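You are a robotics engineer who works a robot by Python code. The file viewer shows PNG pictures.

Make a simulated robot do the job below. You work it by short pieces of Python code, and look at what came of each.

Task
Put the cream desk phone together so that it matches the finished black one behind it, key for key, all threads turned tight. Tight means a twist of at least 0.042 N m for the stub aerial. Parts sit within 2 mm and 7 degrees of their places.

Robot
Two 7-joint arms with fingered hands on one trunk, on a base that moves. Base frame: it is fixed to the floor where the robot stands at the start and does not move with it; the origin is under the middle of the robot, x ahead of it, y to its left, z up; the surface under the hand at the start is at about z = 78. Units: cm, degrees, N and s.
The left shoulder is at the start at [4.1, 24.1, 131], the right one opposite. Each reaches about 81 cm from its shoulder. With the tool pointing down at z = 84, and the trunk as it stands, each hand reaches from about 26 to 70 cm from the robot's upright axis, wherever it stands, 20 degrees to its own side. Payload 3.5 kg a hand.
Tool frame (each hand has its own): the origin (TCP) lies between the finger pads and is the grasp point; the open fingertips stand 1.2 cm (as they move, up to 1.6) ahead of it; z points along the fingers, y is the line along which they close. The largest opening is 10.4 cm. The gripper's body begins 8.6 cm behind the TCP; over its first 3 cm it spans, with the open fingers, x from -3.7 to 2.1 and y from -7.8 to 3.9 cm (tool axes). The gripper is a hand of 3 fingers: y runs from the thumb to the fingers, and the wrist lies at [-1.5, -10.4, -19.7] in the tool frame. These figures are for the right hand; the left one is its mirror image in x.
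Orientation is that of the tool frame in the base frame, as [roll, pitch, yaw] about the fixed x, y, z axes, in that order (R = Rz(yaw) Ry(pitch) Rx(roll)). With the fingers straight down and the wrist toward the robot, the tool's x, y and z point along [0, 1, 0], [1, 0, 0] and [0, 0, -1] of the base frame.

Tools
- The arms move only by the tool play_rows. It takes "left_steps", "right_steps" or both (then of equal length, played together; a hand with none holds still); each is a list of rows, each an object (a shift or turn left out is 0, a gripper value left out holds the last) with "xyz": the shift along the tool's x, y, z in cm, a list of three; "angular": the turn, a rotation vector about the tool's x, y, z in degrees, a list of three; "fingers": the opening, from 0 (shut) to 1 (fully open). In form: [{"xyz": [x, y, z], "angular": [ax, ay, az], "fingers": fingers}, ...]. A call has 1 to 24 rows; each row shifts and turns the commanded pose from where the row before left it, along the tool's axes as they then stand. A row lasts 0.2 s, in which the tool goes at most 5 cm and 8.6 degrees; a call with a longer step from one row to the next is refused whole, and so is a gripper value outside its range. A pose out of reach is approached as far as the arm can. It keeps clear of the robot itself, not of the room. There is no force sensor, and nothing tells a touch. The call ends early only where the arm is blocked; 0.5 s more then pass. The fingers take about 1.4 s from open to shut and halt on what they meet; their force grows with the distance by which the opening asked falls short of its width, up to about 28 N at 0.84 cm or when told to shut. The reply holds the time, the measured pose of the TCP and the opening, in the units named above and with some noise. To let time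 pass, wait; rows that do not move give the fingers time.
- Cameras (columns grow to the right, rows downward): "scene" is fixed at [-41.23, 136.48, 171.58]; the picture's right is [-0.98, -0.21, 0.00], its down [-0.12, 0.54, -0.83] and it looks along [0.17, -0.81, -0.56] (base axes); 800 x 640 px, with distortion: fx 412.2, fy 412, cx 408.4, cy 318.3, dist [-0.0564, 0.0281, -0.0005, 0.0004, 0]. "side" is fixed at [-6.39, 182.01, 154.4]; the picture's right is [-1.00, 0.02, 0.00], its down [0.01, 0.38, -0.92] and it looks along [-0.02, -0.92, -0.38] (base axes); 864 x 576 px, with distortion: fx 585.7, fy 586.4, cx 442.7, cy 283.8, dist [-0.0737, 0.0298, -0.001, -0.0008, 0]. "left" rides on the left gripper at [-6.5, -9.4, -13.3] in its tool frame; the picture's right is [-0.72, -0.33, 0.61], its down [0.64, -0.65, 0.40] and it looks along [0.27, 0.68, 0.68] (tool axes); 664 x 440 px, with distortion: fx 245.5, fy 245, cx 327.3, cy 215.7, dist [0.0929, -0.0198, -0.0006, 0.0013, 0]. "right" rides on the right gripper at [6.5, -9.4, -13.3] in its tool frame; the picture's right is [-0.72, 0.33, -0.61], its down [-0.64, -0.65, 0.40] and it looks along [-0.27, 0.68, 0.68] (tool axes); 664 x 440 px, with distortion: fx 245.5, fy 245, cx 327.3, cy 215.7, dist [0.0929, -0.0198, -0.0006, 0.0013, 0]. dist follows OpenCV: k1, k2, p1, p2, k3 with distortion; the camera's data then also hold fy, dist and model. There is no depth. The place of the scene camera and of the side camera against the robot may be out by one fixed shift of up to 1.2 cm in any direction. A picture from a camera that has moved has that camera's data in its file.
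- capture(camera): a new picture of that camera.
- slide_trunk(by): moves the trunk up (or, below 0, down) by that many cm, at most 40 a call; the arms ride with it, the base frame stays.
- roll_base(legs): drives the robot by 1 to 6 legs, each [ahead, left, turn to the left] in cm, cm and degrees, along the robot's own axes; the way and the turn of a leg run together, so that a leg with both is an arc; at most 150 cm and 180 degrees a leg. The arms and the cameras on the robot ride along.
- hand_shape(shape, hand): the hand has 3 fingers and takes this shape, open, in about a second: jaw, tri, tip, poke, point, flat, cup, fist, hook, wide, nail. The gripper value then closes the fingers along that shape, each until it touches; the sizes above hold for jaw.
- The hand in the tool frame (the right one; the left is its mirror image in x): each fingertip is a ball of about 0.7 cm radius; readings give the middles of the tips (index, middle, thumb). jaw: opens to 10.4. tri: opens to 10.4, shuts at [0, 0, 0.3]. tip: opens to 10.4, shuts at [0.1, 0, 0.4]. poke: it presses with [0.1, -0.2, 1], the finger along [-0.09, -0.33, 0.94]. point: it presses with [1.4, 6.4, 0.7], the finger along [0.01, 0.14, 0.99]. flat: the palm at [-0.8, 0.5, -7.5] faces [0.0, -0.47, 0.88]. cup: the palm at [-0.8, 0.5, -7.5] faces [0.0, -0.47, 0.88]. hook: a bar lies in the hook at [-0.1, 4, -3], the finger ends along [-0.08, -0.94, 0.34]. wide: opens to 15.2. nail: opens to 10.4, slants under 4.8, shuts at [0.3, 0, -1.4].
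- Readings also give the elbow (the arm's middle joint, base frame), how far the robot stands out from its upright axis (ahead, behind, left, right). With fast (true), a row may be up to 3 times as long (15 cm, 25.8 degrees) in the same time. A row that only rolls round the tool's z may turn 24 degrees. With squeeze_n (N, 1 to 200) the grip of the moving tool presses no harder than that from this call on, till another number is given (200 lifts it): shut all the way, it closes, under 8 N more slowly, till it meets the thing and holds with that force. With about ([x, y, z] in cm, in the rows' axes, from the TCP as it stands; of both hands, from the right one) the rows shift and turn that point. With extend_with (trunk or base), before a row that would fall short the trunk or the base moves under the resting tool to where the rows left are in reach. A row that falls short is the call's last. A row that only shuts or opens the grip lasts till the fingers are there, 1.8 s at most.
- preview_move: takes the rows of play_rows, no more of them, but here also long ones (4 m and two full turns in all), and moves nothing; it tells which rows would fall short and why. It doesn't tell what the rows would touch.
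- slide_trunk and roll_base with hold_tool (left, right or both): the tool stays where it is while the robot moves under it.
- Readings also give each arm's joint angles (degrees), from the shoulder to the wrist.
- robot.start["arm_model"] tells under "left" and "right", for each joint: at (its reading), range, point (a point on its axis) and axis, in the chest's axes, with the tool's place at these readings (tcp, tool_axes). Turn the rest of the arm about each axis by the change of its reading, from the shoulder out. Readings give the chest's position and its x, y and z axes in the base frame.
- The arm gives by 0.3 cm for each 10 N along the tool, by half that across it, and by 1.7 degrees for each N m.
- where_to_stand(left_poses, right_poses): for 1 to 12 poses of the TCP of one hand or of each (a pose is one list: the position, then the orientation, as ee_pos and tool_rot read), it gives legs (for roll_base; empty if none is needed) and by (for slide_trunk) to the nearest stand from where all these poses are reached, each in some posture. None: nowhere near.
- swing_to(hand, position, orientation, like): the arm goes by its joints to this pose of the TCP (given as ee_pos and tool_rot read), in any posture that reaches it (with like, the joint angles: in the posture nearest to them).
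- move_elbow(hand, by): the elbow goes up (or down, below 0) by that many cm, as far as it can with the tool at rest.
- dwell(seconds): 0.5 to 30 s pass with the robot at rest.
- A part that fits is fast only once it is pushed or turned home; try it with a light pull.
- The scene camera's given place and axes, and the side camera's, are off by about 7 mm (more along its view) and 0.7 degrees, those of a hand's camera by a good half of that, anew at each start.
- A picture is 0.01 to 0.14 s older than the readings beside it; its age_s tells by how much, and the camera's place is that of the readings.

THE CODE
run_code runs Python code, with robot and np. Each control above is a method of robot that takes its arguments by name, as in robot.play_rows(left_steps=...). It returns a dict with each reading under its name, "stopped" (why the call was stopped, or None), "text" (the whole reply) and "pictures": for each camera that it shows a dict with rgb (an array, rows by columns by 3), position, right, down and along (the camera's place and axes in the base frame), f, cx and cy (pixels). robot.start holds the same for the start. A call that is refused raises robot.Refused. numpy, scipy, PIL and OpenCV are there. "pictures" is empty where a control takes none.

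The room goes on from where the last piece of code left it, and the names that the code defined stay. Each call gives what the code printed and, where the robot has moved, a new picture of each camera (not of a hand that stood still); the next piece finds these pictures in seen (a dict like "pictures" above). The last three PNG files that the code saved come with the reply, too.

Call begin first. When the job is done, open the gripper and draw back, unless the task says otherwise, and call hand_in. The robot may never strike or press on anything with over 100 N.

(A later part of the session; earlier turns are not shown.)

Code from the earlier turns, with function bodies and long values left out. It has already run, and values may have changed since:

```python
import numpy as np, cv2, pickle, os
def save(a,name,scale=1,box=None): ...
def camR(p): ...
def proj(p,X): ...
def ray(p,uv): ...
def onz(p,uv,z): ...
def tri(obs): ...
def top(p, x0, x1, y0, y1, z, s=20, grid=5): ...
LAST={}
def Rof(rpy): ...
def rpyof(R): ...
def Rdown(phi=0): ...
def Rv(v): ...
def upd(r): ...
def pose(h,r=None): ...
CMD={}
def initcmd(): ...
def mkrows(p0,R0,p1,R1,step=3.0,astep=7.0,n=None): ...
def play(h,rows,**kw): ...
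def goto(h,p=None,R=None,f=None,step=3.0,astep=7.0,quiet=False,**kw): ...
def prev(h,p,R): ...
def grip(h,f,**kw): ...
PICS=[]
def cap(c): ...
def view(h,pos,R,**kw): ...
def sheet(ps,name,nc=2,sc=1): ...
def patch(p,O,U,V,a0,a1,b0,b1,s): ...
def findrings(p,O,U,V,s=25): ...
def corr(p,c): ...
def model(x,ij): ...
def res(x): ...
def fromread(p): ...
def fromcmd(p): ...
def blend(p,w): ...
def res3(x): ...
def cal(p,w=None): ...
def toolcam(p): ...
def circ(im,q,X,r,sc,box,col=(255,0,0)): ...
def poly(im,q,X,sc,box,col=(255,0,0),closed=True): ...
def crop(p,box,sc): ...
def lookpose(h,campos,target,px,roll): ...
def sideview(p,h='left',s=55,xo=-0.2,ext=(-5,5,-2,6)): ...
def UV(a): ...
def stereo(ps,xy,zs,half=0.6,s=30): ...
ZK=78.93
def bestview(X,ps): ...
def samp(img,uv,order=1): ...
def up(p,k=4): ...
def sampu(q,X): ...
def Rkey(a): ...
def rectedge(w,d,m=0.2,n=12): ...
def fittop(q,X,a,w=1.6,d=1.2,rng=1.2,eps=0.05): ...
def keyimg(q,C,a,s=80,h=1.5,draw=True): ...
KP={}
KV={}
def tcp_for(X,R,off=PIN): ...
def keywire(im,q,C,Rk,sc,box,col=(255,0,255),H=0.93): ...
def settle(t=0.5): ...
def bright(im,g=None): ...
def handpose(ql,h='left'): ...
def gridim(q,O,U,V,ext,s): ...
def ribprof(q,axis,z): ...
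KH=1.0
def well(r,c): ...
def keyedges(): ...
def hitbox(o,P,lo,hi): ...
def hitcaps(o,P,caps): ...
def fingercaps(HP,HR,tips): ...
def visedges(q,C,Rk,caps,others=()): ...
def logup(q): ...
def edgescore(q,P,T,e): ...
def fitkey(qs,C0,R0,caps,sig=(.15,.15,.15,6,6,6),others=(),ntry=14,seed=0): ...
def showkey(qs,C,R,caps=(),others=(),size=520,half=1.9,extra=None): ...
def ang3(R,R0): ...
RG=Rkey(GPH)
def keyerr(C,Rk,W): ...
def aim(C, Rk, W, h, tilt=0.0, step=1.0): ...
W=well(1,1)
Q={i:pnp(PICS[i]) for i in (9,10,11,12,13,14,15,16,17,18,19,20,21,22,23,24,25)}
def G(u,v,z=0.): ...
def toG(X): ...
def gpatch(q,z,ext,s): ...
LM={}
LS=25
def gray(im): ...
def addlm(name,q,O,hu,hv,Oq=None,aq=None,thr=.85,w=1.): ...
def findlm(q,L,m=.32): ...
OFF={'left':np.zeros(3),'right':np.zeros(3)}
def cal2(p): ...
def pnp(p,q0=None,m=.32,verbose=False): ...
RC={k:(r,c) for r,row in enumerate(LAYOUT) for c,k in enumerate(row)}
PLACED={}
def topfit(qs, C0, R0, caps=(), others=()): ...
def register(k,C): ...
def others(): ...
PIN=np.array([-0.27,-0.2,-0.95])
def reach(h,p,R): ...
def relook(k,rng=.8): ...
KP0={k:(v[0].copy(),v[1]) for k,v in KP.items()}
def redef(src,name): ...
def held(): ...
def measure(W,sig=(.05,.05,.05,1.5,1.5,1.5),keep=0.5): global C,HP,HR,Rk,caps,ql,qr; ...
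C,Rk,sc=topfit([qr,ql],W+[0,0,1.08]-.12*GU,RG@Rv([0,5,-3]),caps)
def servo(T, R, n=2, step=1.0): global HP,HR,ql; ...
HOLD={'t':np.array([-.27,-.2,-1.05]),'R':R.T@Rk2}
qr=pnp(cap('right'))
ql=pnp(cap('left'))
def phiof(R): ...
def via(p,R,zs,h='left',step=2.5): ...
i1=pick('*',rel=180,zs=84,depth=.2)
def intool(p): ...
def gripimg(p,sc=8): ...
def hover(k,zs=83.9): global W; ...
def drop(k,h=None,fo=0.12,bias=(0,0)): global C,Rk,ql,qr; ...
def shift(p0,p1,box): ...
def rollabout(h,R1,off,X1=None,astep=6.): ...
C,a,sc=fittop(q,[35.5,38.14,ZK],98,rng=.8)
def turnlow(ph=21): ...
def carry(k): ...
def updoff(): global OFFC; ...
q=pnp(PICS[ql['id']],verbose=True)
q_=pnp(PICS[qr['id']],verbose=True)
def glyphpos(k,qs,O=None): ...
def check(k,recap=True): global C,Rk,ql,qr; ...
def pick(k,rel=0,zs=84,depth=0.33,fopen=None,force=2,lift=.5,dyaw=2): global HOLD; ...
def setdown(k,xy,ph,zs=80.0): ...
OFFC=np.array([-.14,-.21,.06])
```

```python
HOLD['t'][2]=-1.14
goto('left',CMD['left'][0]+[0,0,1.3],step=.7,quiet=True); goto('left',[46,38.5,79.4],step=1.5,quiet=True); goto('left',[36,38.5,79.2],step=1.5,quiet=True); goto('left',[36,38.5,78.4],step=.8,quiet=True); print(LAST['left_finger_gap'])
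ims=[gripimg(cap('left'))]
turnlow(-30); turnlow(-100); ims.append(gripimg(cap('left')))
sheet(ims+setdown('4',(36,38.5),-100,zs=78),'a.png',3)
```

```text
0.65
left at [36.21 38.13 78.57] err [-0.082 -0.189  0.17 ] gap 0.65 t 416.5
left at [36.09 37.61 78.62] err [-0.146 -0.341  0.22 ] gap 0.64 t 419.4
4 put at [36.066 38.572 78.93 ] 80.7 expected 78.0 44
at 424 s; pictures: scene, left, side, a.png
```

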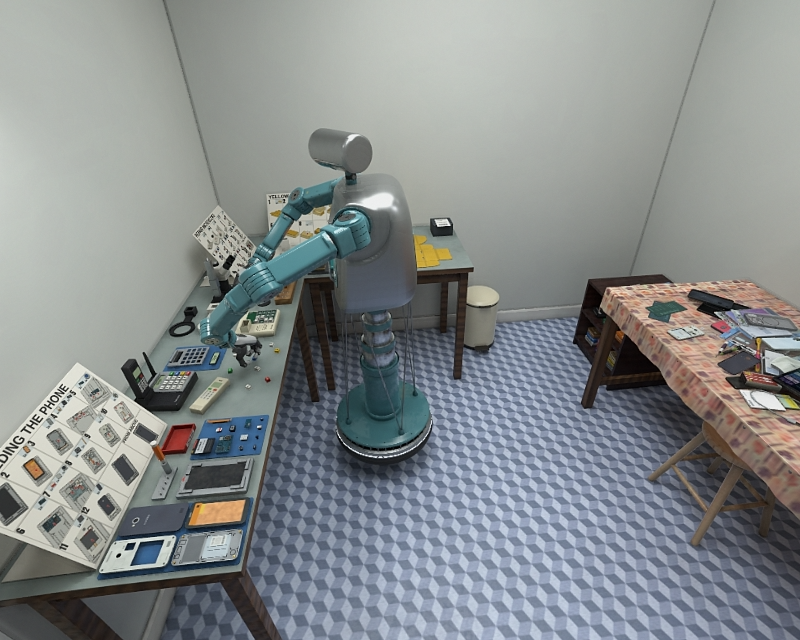

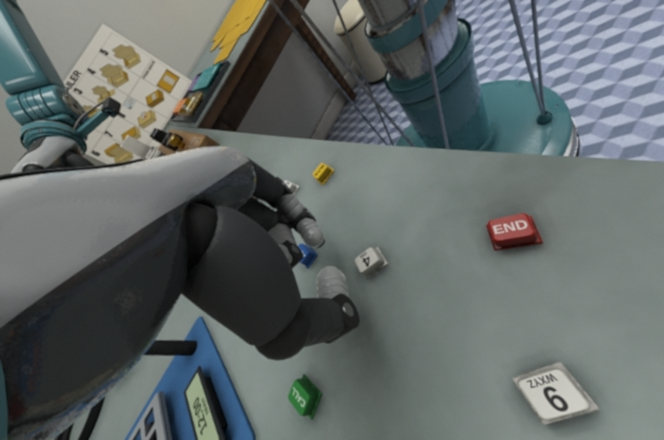

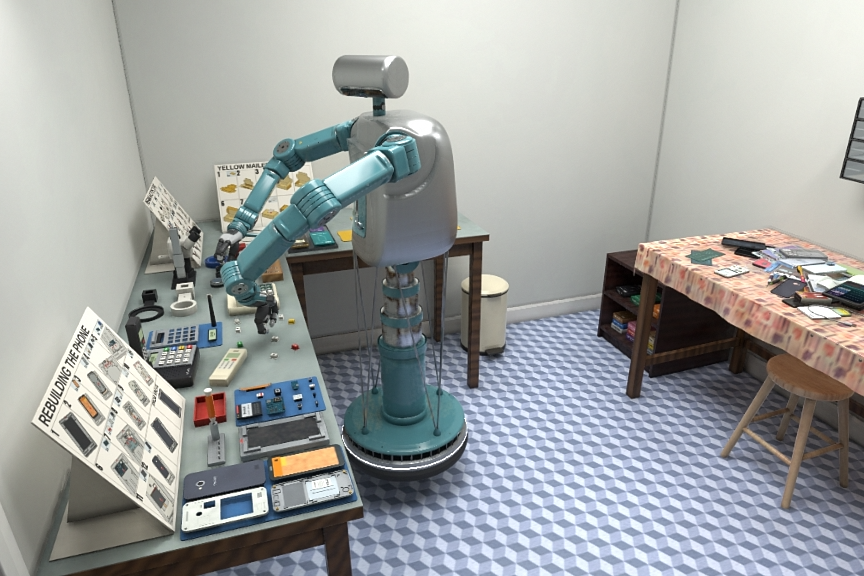

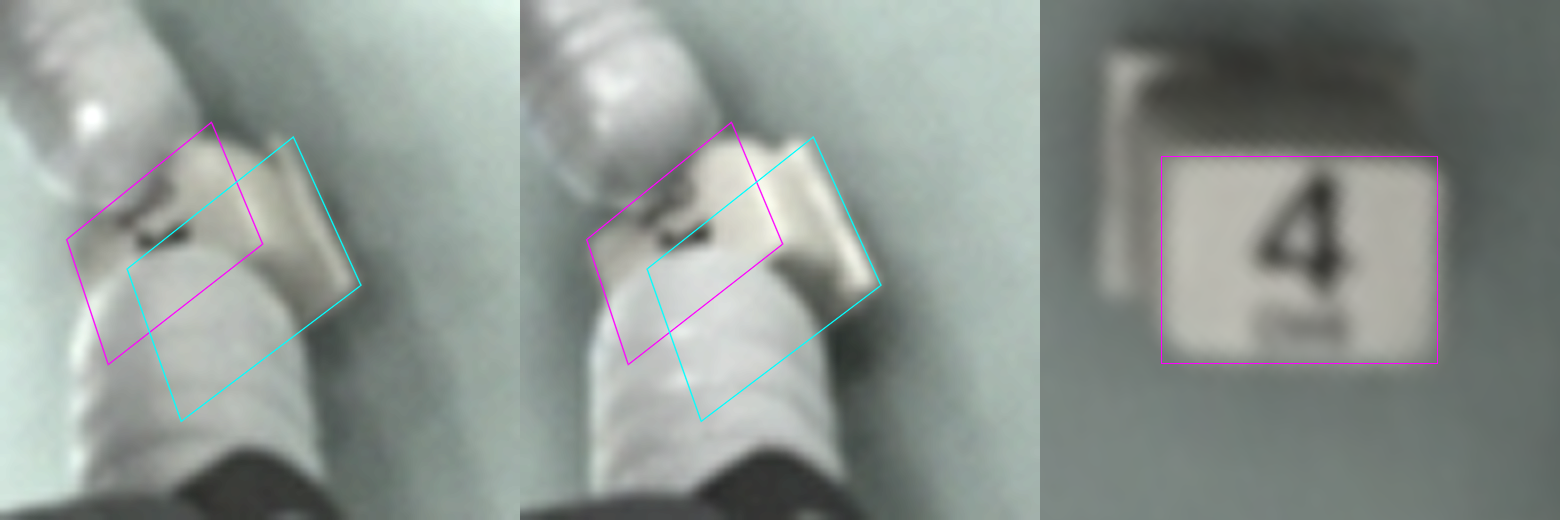

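```python
ims=pick('4',zs=81,depth=.36); turnlow(); ims.append(gripimg(cap('left'))); sheet(ims,'b.png',4,.75)
sheet(carry('4'),'a.png',4)
```

```text
4 seen [-0.005  0.     0.   ] -1.1 45
read-cmd [-0.012 -0.178  0.28 ] gap 0.67 0.67 [[-0.27, 0.97, -1.3], [0.9, -0.34, -5.1], [-0.16, -1.48, -1.43]] t 437.0
left at [36.25 38.96 78.22] err [-0.026 -0.159  0.16 ] gap 0.67 t 439.6
 in hand [-0.28  -0.169 -1.212] err [ 0.129 -0.023  2.283] [-1.684 -1.186 -2.286] sc 0.58 hand-cmd [-0.106 -0.193  0.103] gap 0.67 lm 22 18
 in hand [-0.31  -0.161 -1.159] err [-0.035 -0.035  0.811] [-1.85   2.705  1.295] sc 0.58 hand-cmd [-0.139 -0.214  0.116] gap 0.67 lm 14 17
at 448 s; pictures: scene, left, side, b.png, a.png
```

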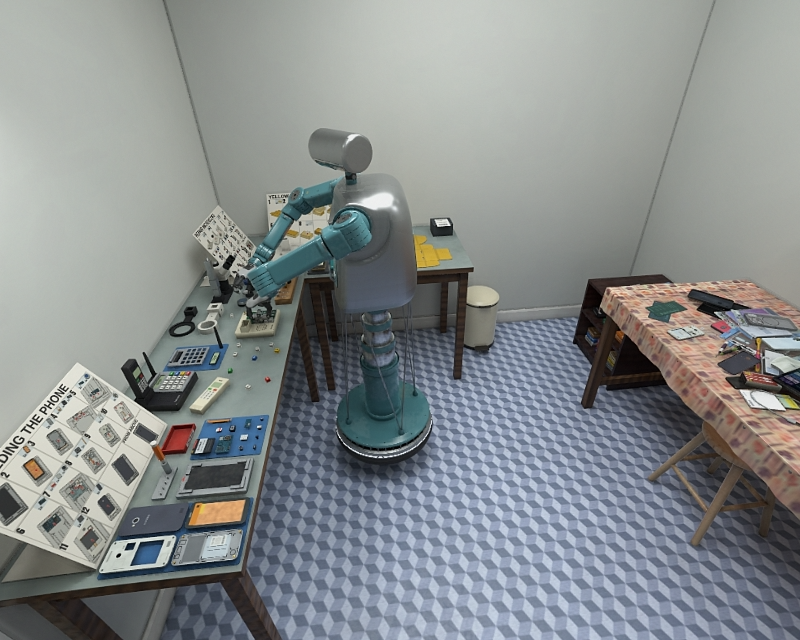

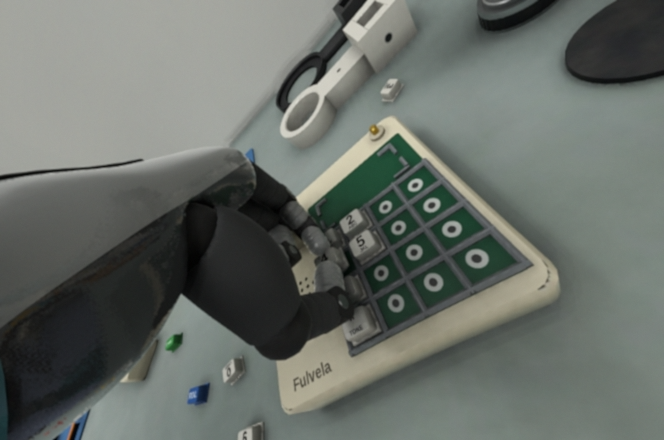

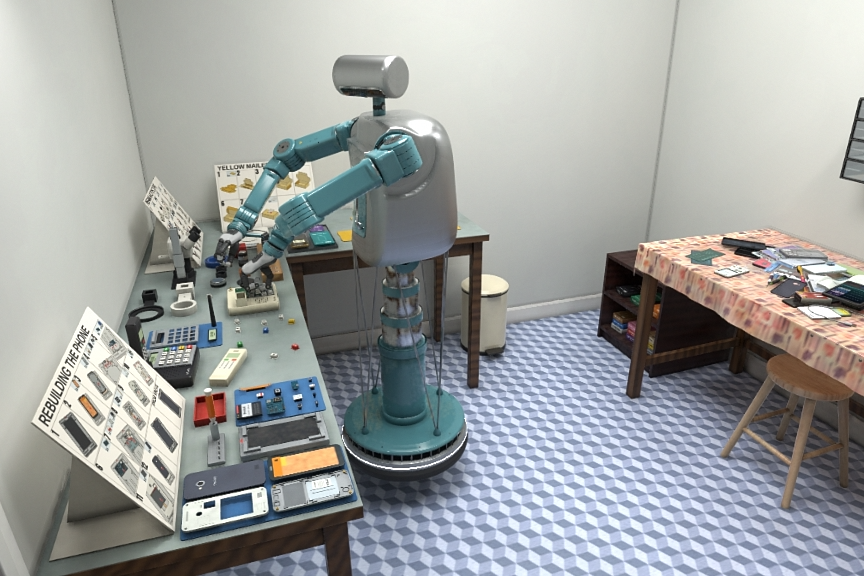

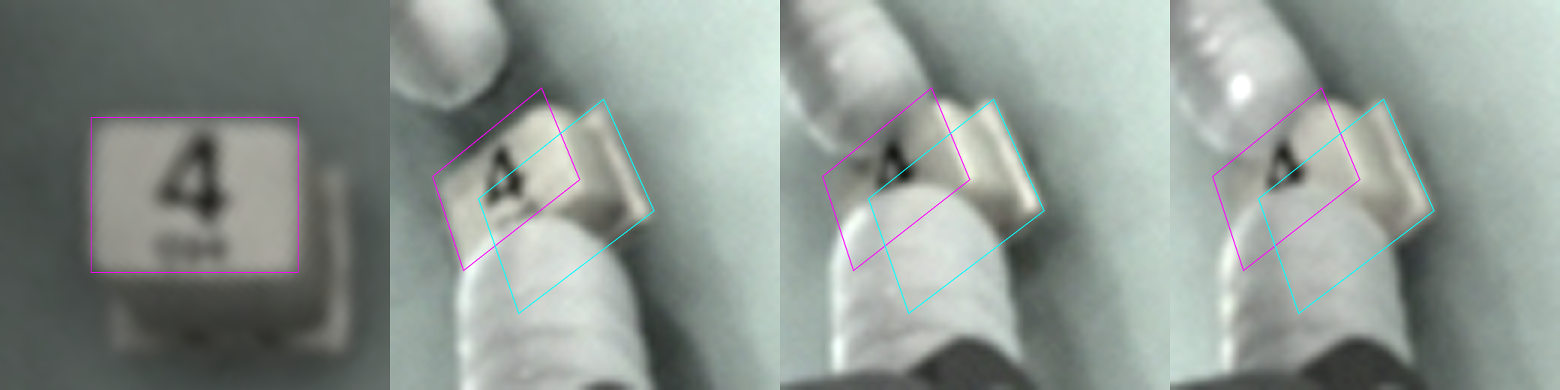

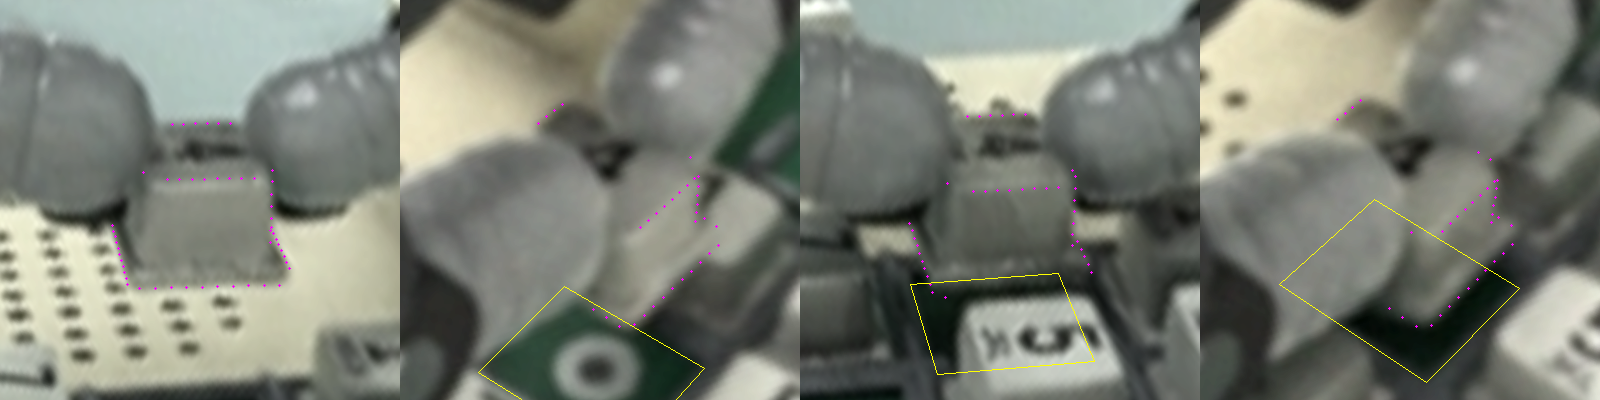

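```python
sheet(drop('4'),'a.png',4); updoff()
r=upd(robot.move_elbow(hand='left',by=-12)); print(r['left_elbow'],r['left_ee_pos'],CMD['left'][0]); settle(); ql=pnp(cap('left')); updoff()
```

```text
in hand [-0.309 -0.157 -1.161] err [-0.011 -0.013  0.54 ] [-1.472  2.527 -0.876] sc 0.58 hand-cmd [-0.167 -0.223  0.095] gap 0.67 lm 14 18
 release at [-0.002 -0.023  0.553] [-1.683  1.554 -0.26 ]
SEATED 4 [-0.017  0.042  1.001] edges: [0.002 0.006 1.001] [-1.293  0.031  0.957]
OFFC [-0.121 -0.178  0.042] OFF [-0.087 -0.089  0.039] [26.48, 37.37, 115.4]
[19.07, 35.17, 103.67] [46.66, 15.78, 85.6] [46.714 16.125 85.537]
OFFC [-0.11  -0.199  0.081] OFF [-0.083 -0.103  0.067] [18.88, 34.85, 103.94]
at 455 s; pictures: scene, left, side, a.png
```

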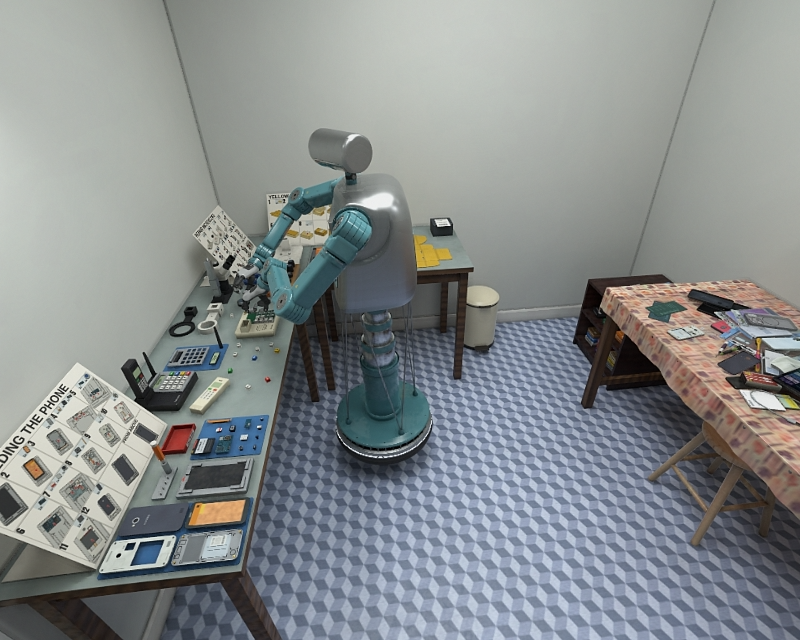

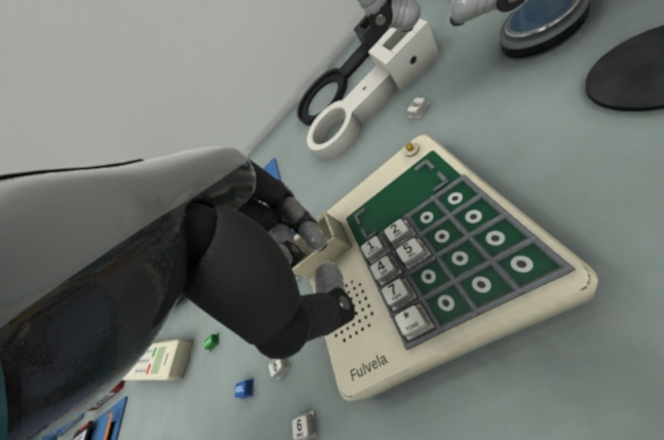

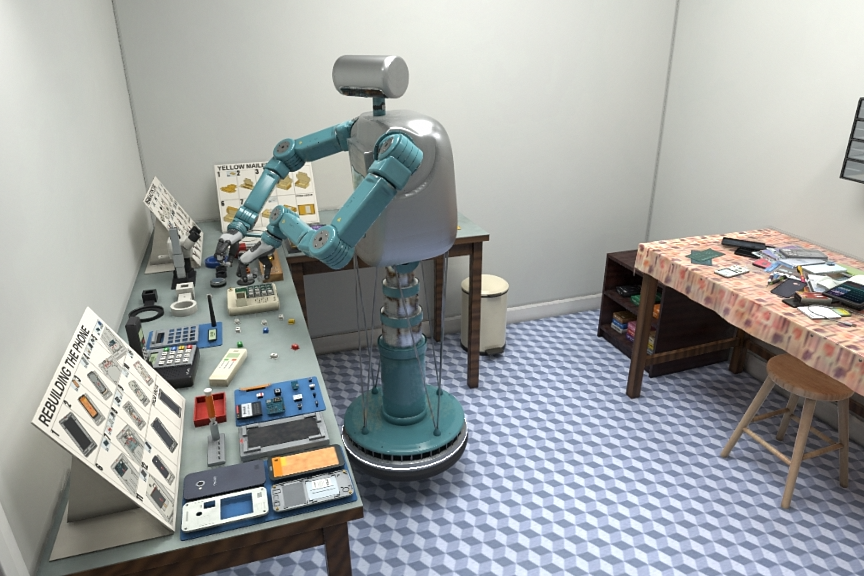

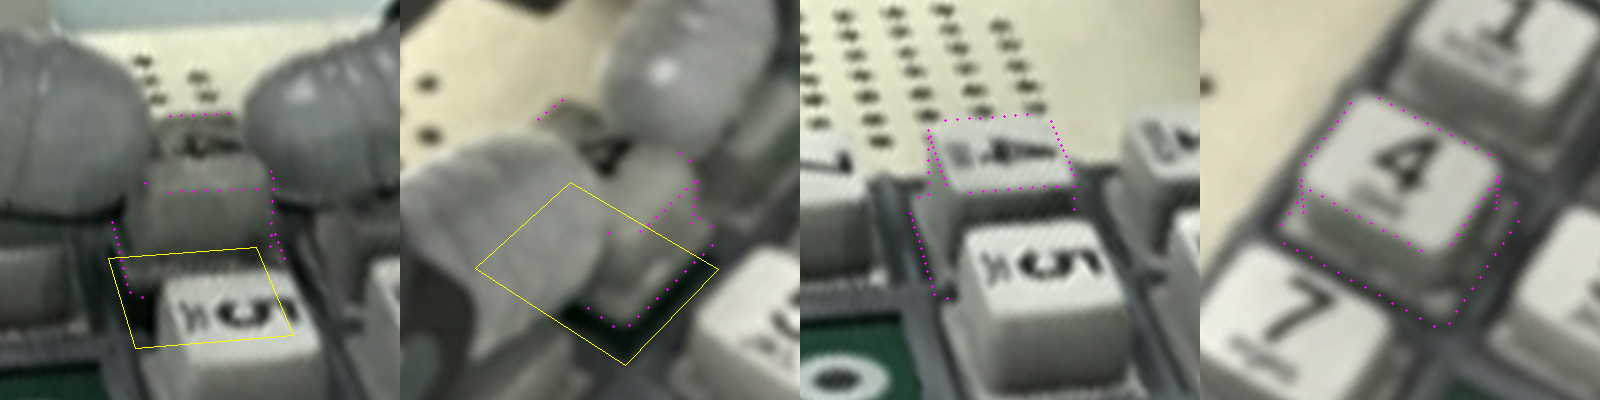

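```python
sheet([top(cal(PICS[5]),52,60,26,34,78.2,60,1),top(Q[10],52,60,26,34,78.2,60,1),top(Q[12],52,60,26,34,78.2,60,1)]+[top(cal(PICS[5]),52,60,26,34,87.5,60,1),top(Q[10],52,60,26,34,87.5,60,1),top(Q[12],52,60,26,34,87.5,60,1)],'c.png',3)
goto('left',[42,28,85.5],Rdown(14),quiet=True); goto('left',[44,35,84.5],quiet=True)
sheet(pick('8',zs=83,depth=.36),'b.png',3,.75)
sheet(carry('8'),'a.png',4)
```

```text
8 seen [-0.138  0.058  0.   ] -0.3 45
read-cmd [-0.149 -0.282  0.111] gap 0.84 0.8 [[-0.23, 1.06, -1.38], [0.83, -0.38, -5.08], [-0.2, -1.21, -1.48]] t 465.0
 in hand [-0.336 -0.175 -1.233] err [0.186 0.006 2.211] [ 0.906 -2.102  2.045] sc 0.58 hand-cmd [-0.117 -0.175  0.028] gap 0.76 lm 17 11
 in hand [-0.359 -0.165 -1.22 ] err [0.02  0.05  0.927] [ 2.094 -1.849 -2.008] sc 0.61 hand-cmd [-0.108 -0.164  0.119] gap 0.76 lm 14 10
at 474 s; pictures: scene, left, side, c.png, b.png, a.png
```

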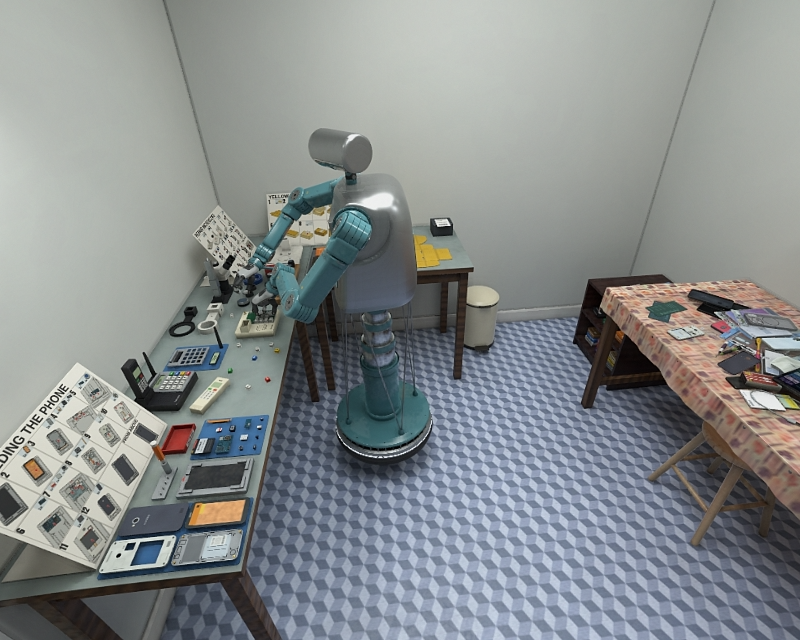

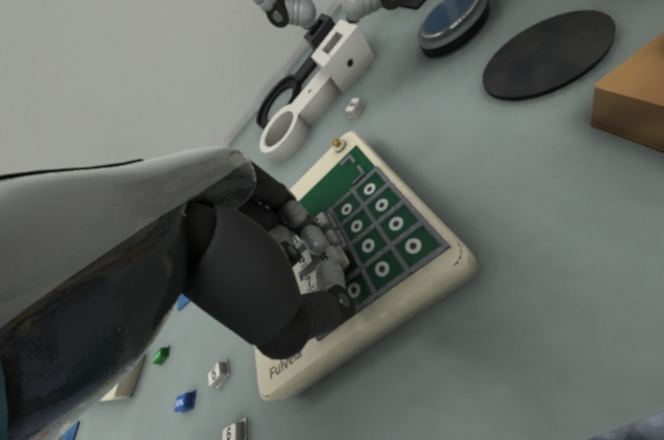

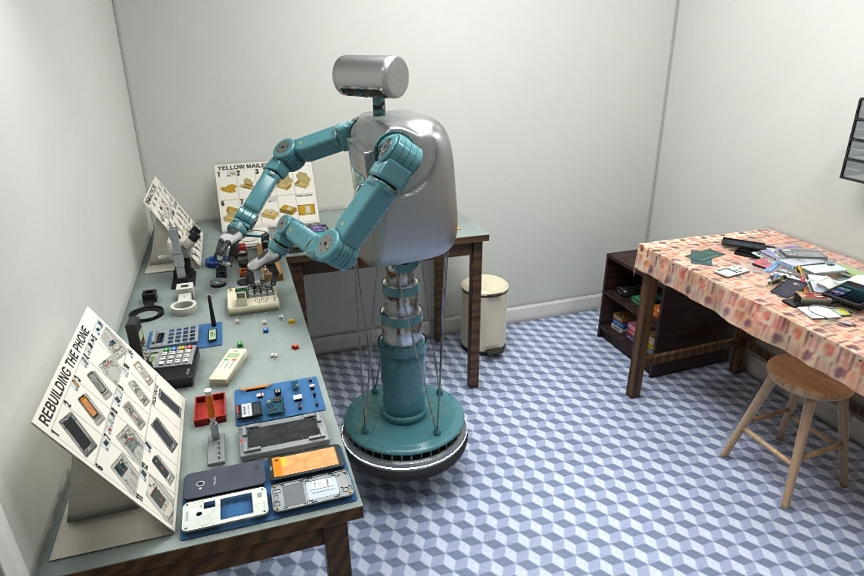

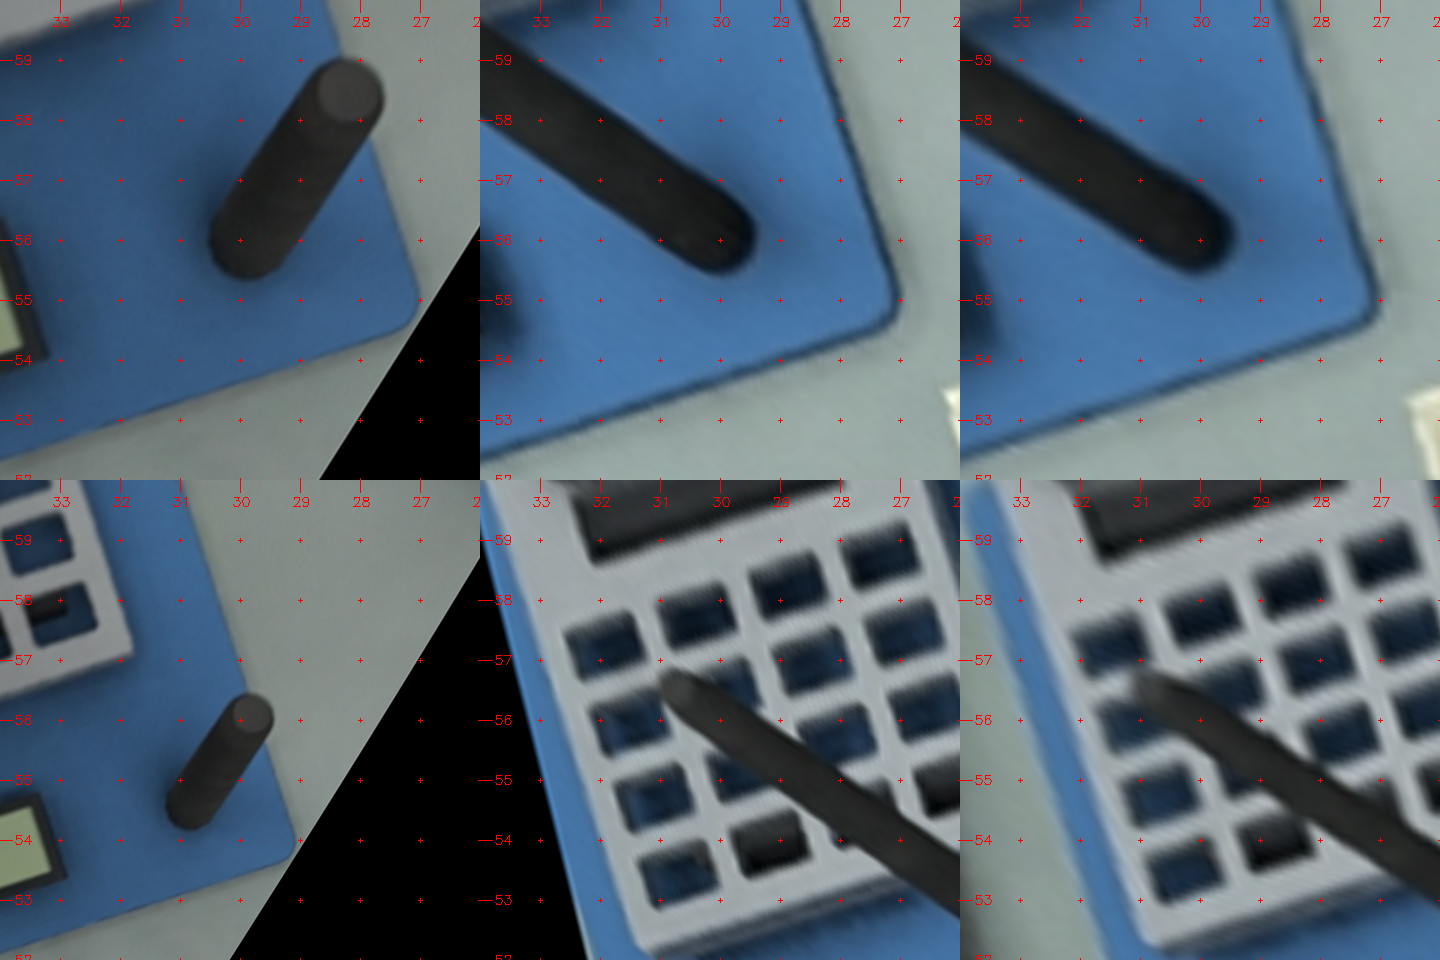

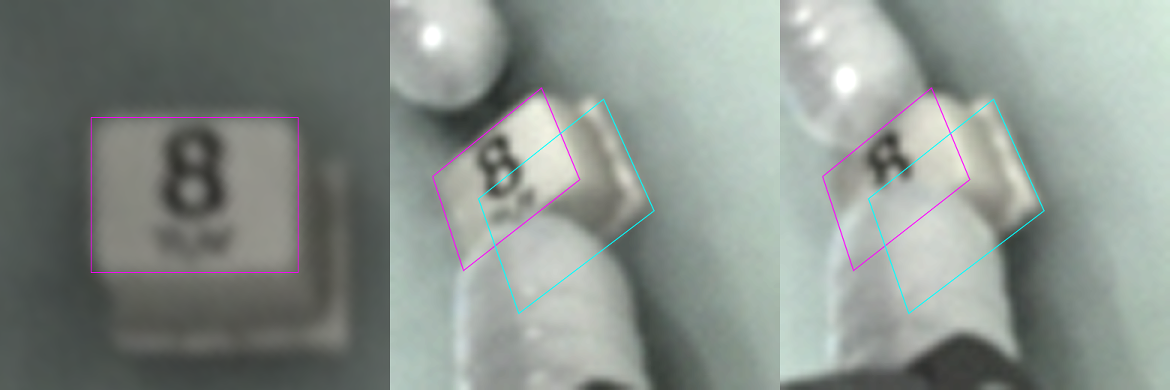

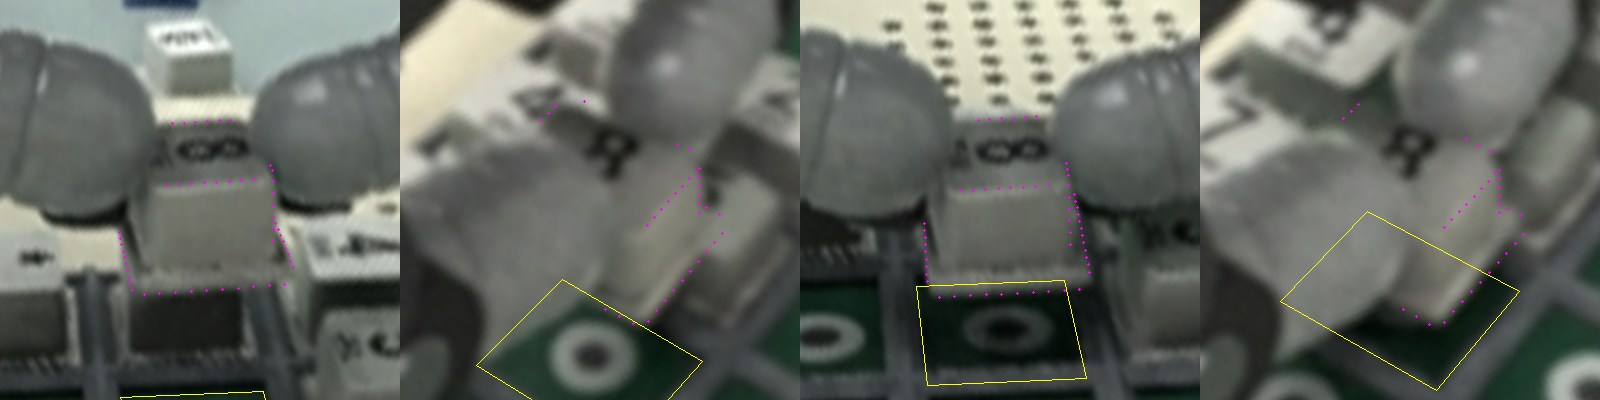

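```python
sheet(drop('8'),'a.png',4); updoff()
goto('left',[40,24,85],Rdown(30),quiet=True)
ims=pick('0',rel=180,zs=83,depth=.42)
goto('left',CMD['left'][0]+[0,0,1.2],step=.7,quiet=True); held(); goto('left',[36,31,79.3],step=1.5,quiet=True); goto('left',[36,38.5,79.2],step=1.5,quiet=True); goto('left',[36,38.5,78.2],step=.8,quiet=True); held()
turnlow(-30); turnlow(-105); ims.append(gripimg(cap('left')))
sheet(ims+setdown('0',(36,38.5),-105,zs=78),'b.png',5,.6)
```

```text
in hand [-0.334 -0.172 -1.199] err [-0.025 -0.036  0.609] [ 3.446 -2.075  0.365] sc 0.59 hand-cmd [-0.171 -0.177  0.127] gap 0.76 lm 13 10
 in hand [-0.384 -0.168 -1.252] err [-0.002  0.061  0.666] [2.594 0.545 0.052] sc 0.60 hand-cmd [-0.125 -0.164  0.134] gap 0.76 lm 13 10
 in hand [-0.387 -0.169 -1.256] err [-0.003  0.056  0.672] [ 2.552  0.596 -0.3  ] sc 0.60 hand-cmd [-0.076 -0.146  0.153] gap 0.76 lm 13 10
 release at [-0.002  0.052  0.653] [ 2.363 -0.7   -0.325]
SEATED 8 [-0.032 -0.001  1.   ] edges: [-0.01   0.01   0.993] [ 0.387 -0.433  0.476]
OFFC [-0.021 -0.232  0.14 ] OFF [-0.026 -0.131  0.068] [18.47, 33.11, 102.83]
0 seen [-0.015 -0.192  0.   ] -0.2 46
read-cmd [-0.04  -0.274  0.09 ] gap 0.68 0.68 [[-0.3, 0.97, -1.31], [0.8, -0.47, -5.06], [-0.22, -1.47, -1.49]] t 489.5
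left at [36.43 38.12 78.38] err [ 0.149 -0.199  0.18 ] gap 0.71 t 496.7
left at [36.21 37.7  78.4 ] err [ 0.006 -0.232  0.2  ] gap 0.71 t 499.7
0 put at [35.884 38.507 78.93 ] 72.2 expected 73.0 45
at 505 s; pictures: scene, left, side, a.png, b.png
```

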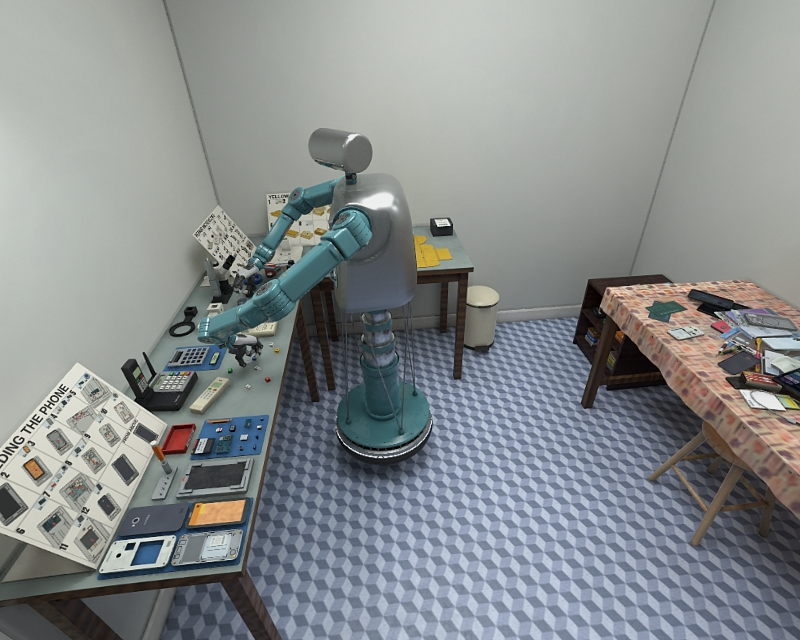

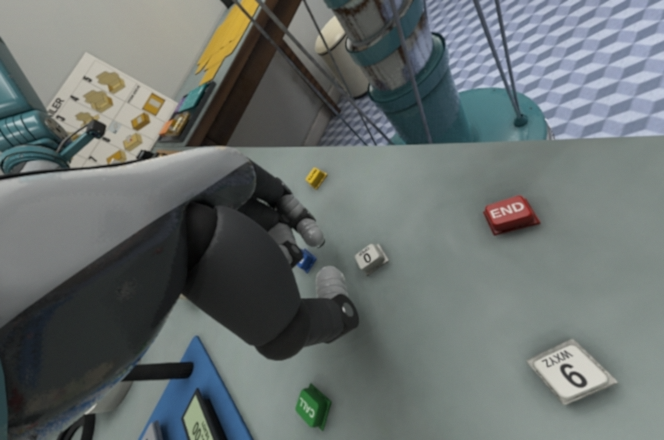

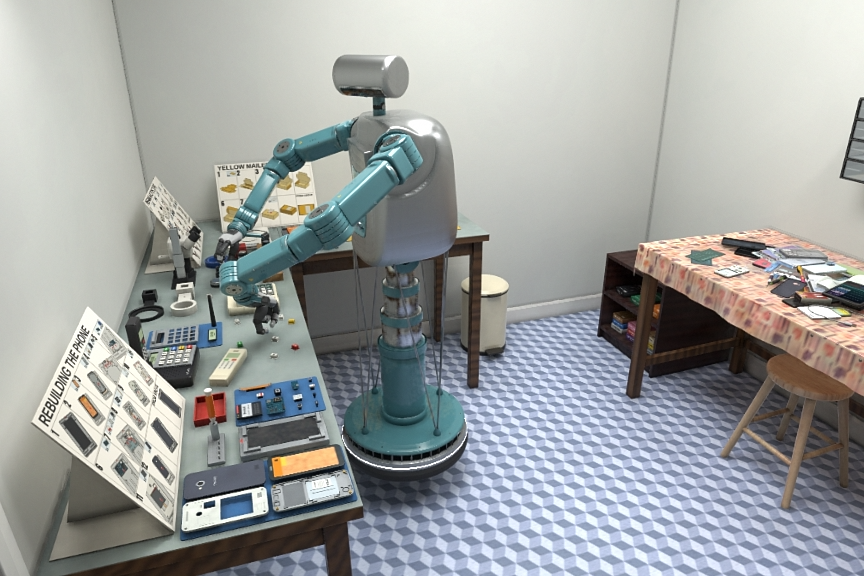

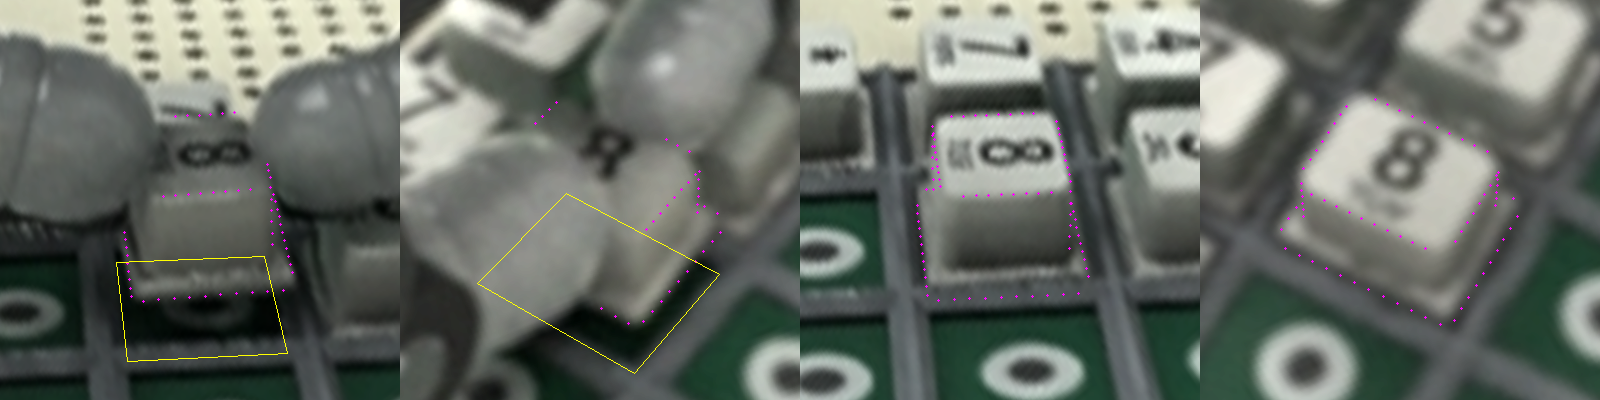

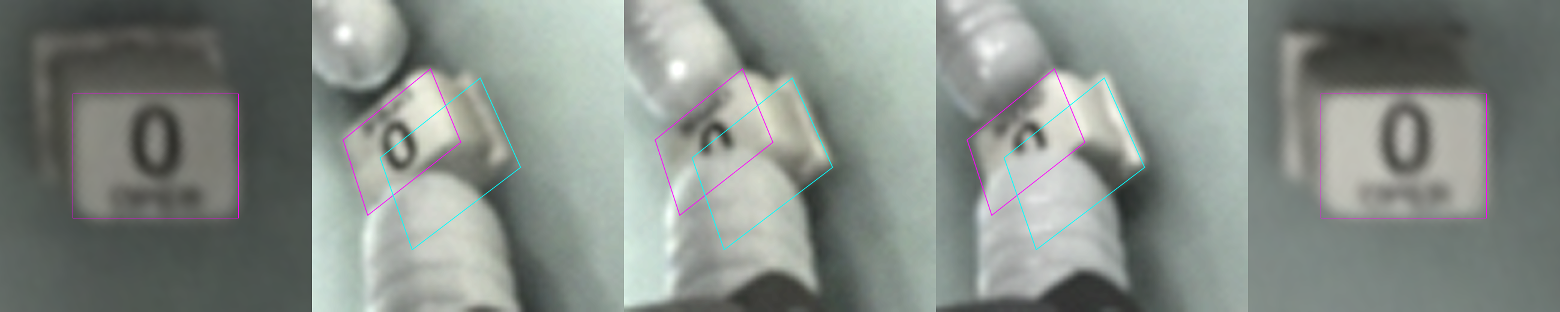

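```python
OFFC=np.array([-.1,-.2,.1]); OFF['left']=np.array([-.07,-.11,.06])
def place(k):
    ims=carry(k); e,ea=keyerr(C,Rk,W)
    if np.abs(ea[:2]).max()>6 or np.abs(e[:2]).max()>.15 or HOLD['t'][2]>-1.0:
        sheet(ims,'a.png',4); raise RuntimeError('check grip')
    ims=ims+drop(k)
    if k not in PLACED: sheet(ims,'a.png',4); raise RuntimeError('not seated')
    return ims
i0=pick('0',zs=81,depth=.36); turnlow(); ims=place('0')
goto('left',[38,22,85],Rdown(14),quiet=True)
i1=pick('6',zs=83,depth=.36); ims+=place('6')
sheet(ims,'a.png',4,.8); sheet(i0+i1,'b.png',6,.5)
```

```text
0 seen [0.171 0.013 0.   ] -0.3 53
read-cmd [ 0.074 -0.364  0.3  ] gap 0.69 0.71 [[-0.27, 1.02, -1.32], [0.96, -0.33, -5.16], [-0.28, -1.41, -1.52]] t 517.5
left at [36.17 38.75 78.35] err [-0.028 -0.304  0.33 ] gap 0.71 t 519.7
 in hand [-0.176 -0.233 -1.132] err [0.037 0.03  2.21 ] [ 6.053  2.123 -0.457] sc 0.58 hand-cmd [-0.083 -0.261  0.113] gap 0.7 lm 16 10
 in hand [-0.194 -0.23  -1.119] err [ 0.037 -0.059  0.875] [6.108 2.656 1.555] sc 0.60 hand-cmd [-0.134 -0.311  0.15 ] gap 0.7 lm 14 10
Traceback (most recent call last):
  File "code69", line 10, in <module>
    i0=pick('0',zs=81,depth=.36); turnlow(); ims=place('0')
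                                                 ~~~~~^^^^^
  File "code69", line 6, in place
    sheet(ims,'a.png',4); raise RuntimeError('check grip')
                          ^^^^^^^^^^^^^^^^^^^^^^^^^^^^^^^^
RuntimeError: check grip
at 528 s; pictures: scene, left, side, a.png
```

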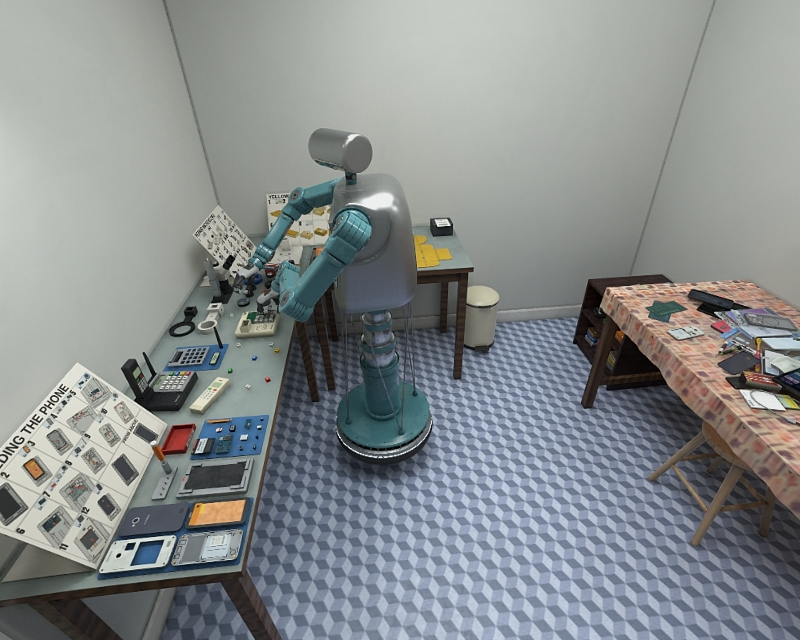

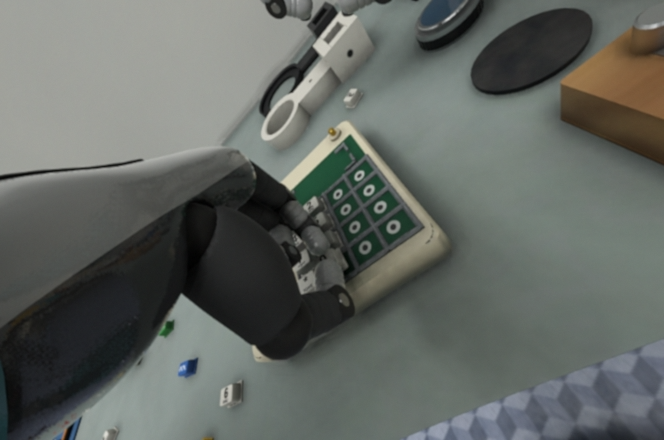

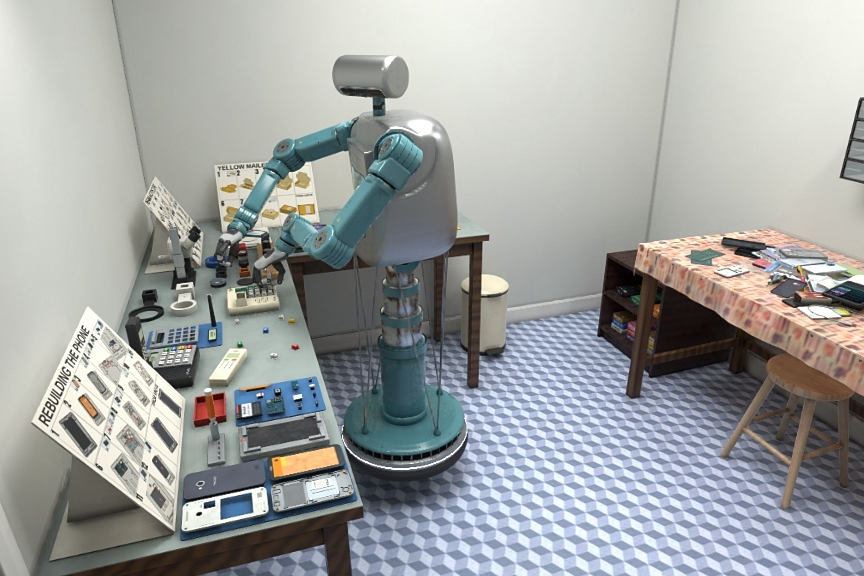

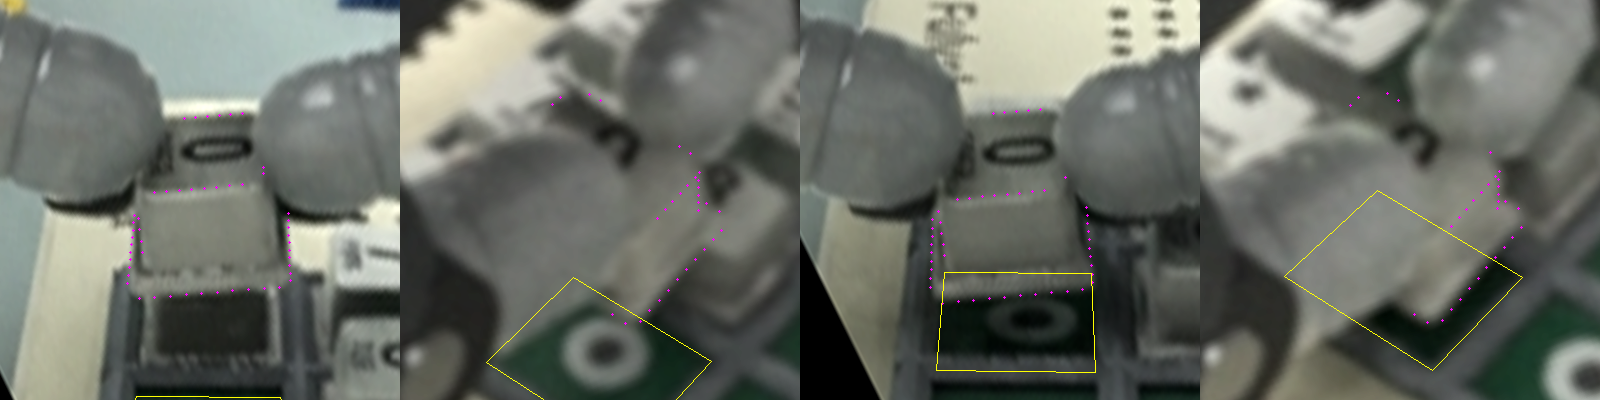

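```python
ims=drop('0',bias=(0,.02)); sheet(ims,'a.png',4)
assert '0' in PLACED
OFFC=np.array([-.1,-.23,.13]); OFF['left']=np.array([-.07,-.12,.07])
goto('left',[38,22,85],Rdown(14),quiet=True)
i1=pick('6',zs=83,depth=.36); sheet(i1,'b.png',3,.6); ims+=place('6')
sheet(ims,'a.png',4,.8)
```

```text
in hand [-0.206 -0.227 -1.15 ] err [-0.087  0.07   0.549] [6.465 4.    0.342] sc 0.65 hand-cmd [-0.126 -0.223  0.148] gap 0.7 lm 12 9
 in hand [-0.159 -0.203 -1.085] err [0.048 0.024 0.502] [4.374 2.53  1.059] sc 0.62 hand-cmd [-0.094 -0.293  0.175] gap 0.7 lm 12 9
 in hand [-0.203 -0.223 -1.14 ] err [-0.048  0.06   0.552] [ 6.391  3.939 -0.114] sc 0.63 hand-cmd [-0.084 -0.239  0.179] gap 0.7 lm 12 9
 release at [-0.048  0.032  0.536] [ 5.873  3.119 -0.107]
SEATED 0 [ 0.078 -0.019  0.994] edges: [ 0.03  -0.039  0.991] [ 1.311  0.24  -0.576]
6 seen [ 0.007 -0.107  0.   ] 0.8 47
read-cmd [-0.083 -0.234  0.15 ] gap 0.77 0.74 [[-0.31, 0.98, -1.29], [0.95, -0.36, -5.13], [-0.2, -1.28, -1.47]] t 544.0
 in hand [-0.432 -0.161 -1.281] err [ 0.46  -0.021  2.35 ] [ 0.436 -2.178 -2.176] sc 0.61 hand-cmd [-0.081 -0.373  0.121] gap 0.66 lm 11 14
 in hand [-0.477 -0.222 -1.331] err [ 0.027 -0.087  0.895] [-0.013 -1.041  4.008] sc 0.61 hand-cmd [-0.091 -0.379  0.118] gap 0.66 lm 10 10
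 in hand [-0.469 -0.194 -1.318] err [-0.041  0.057  0.726] [-0.726 -1.079  0.069] sc 0.63 hand-cmd [-0.057 -0.312  0.127] gap 0.66 lm 10 11
 in hand [-0.46  -0.228 -1.311] err [-0.043  0.04   0.714] [ 0.423 -1.498  2.294] sc 0.64 hand-cmd [-0.014 -0.251  0.133] gap 0.66 lm 10 11
 in hand [-0.459 -0.209 -1.306] err [ 0.053 -0.067  0.609] [-0.107 -2.046 -0.103] sc 0.67 hand-cmd [-0.059 -0.312  0.038] gap 0.66 lm 10 10
 release at [ 0.047 -0.063  0.614] [-0.019 -1.58  -0.225]
SEATED 6 [-0.041 -0.023  1.003] edges: [ 0.033 -0.02   0.997] [ 0.569 -0.681  0.697]
at 558 s; pictures: scene, left, side, b.png, a.png
```

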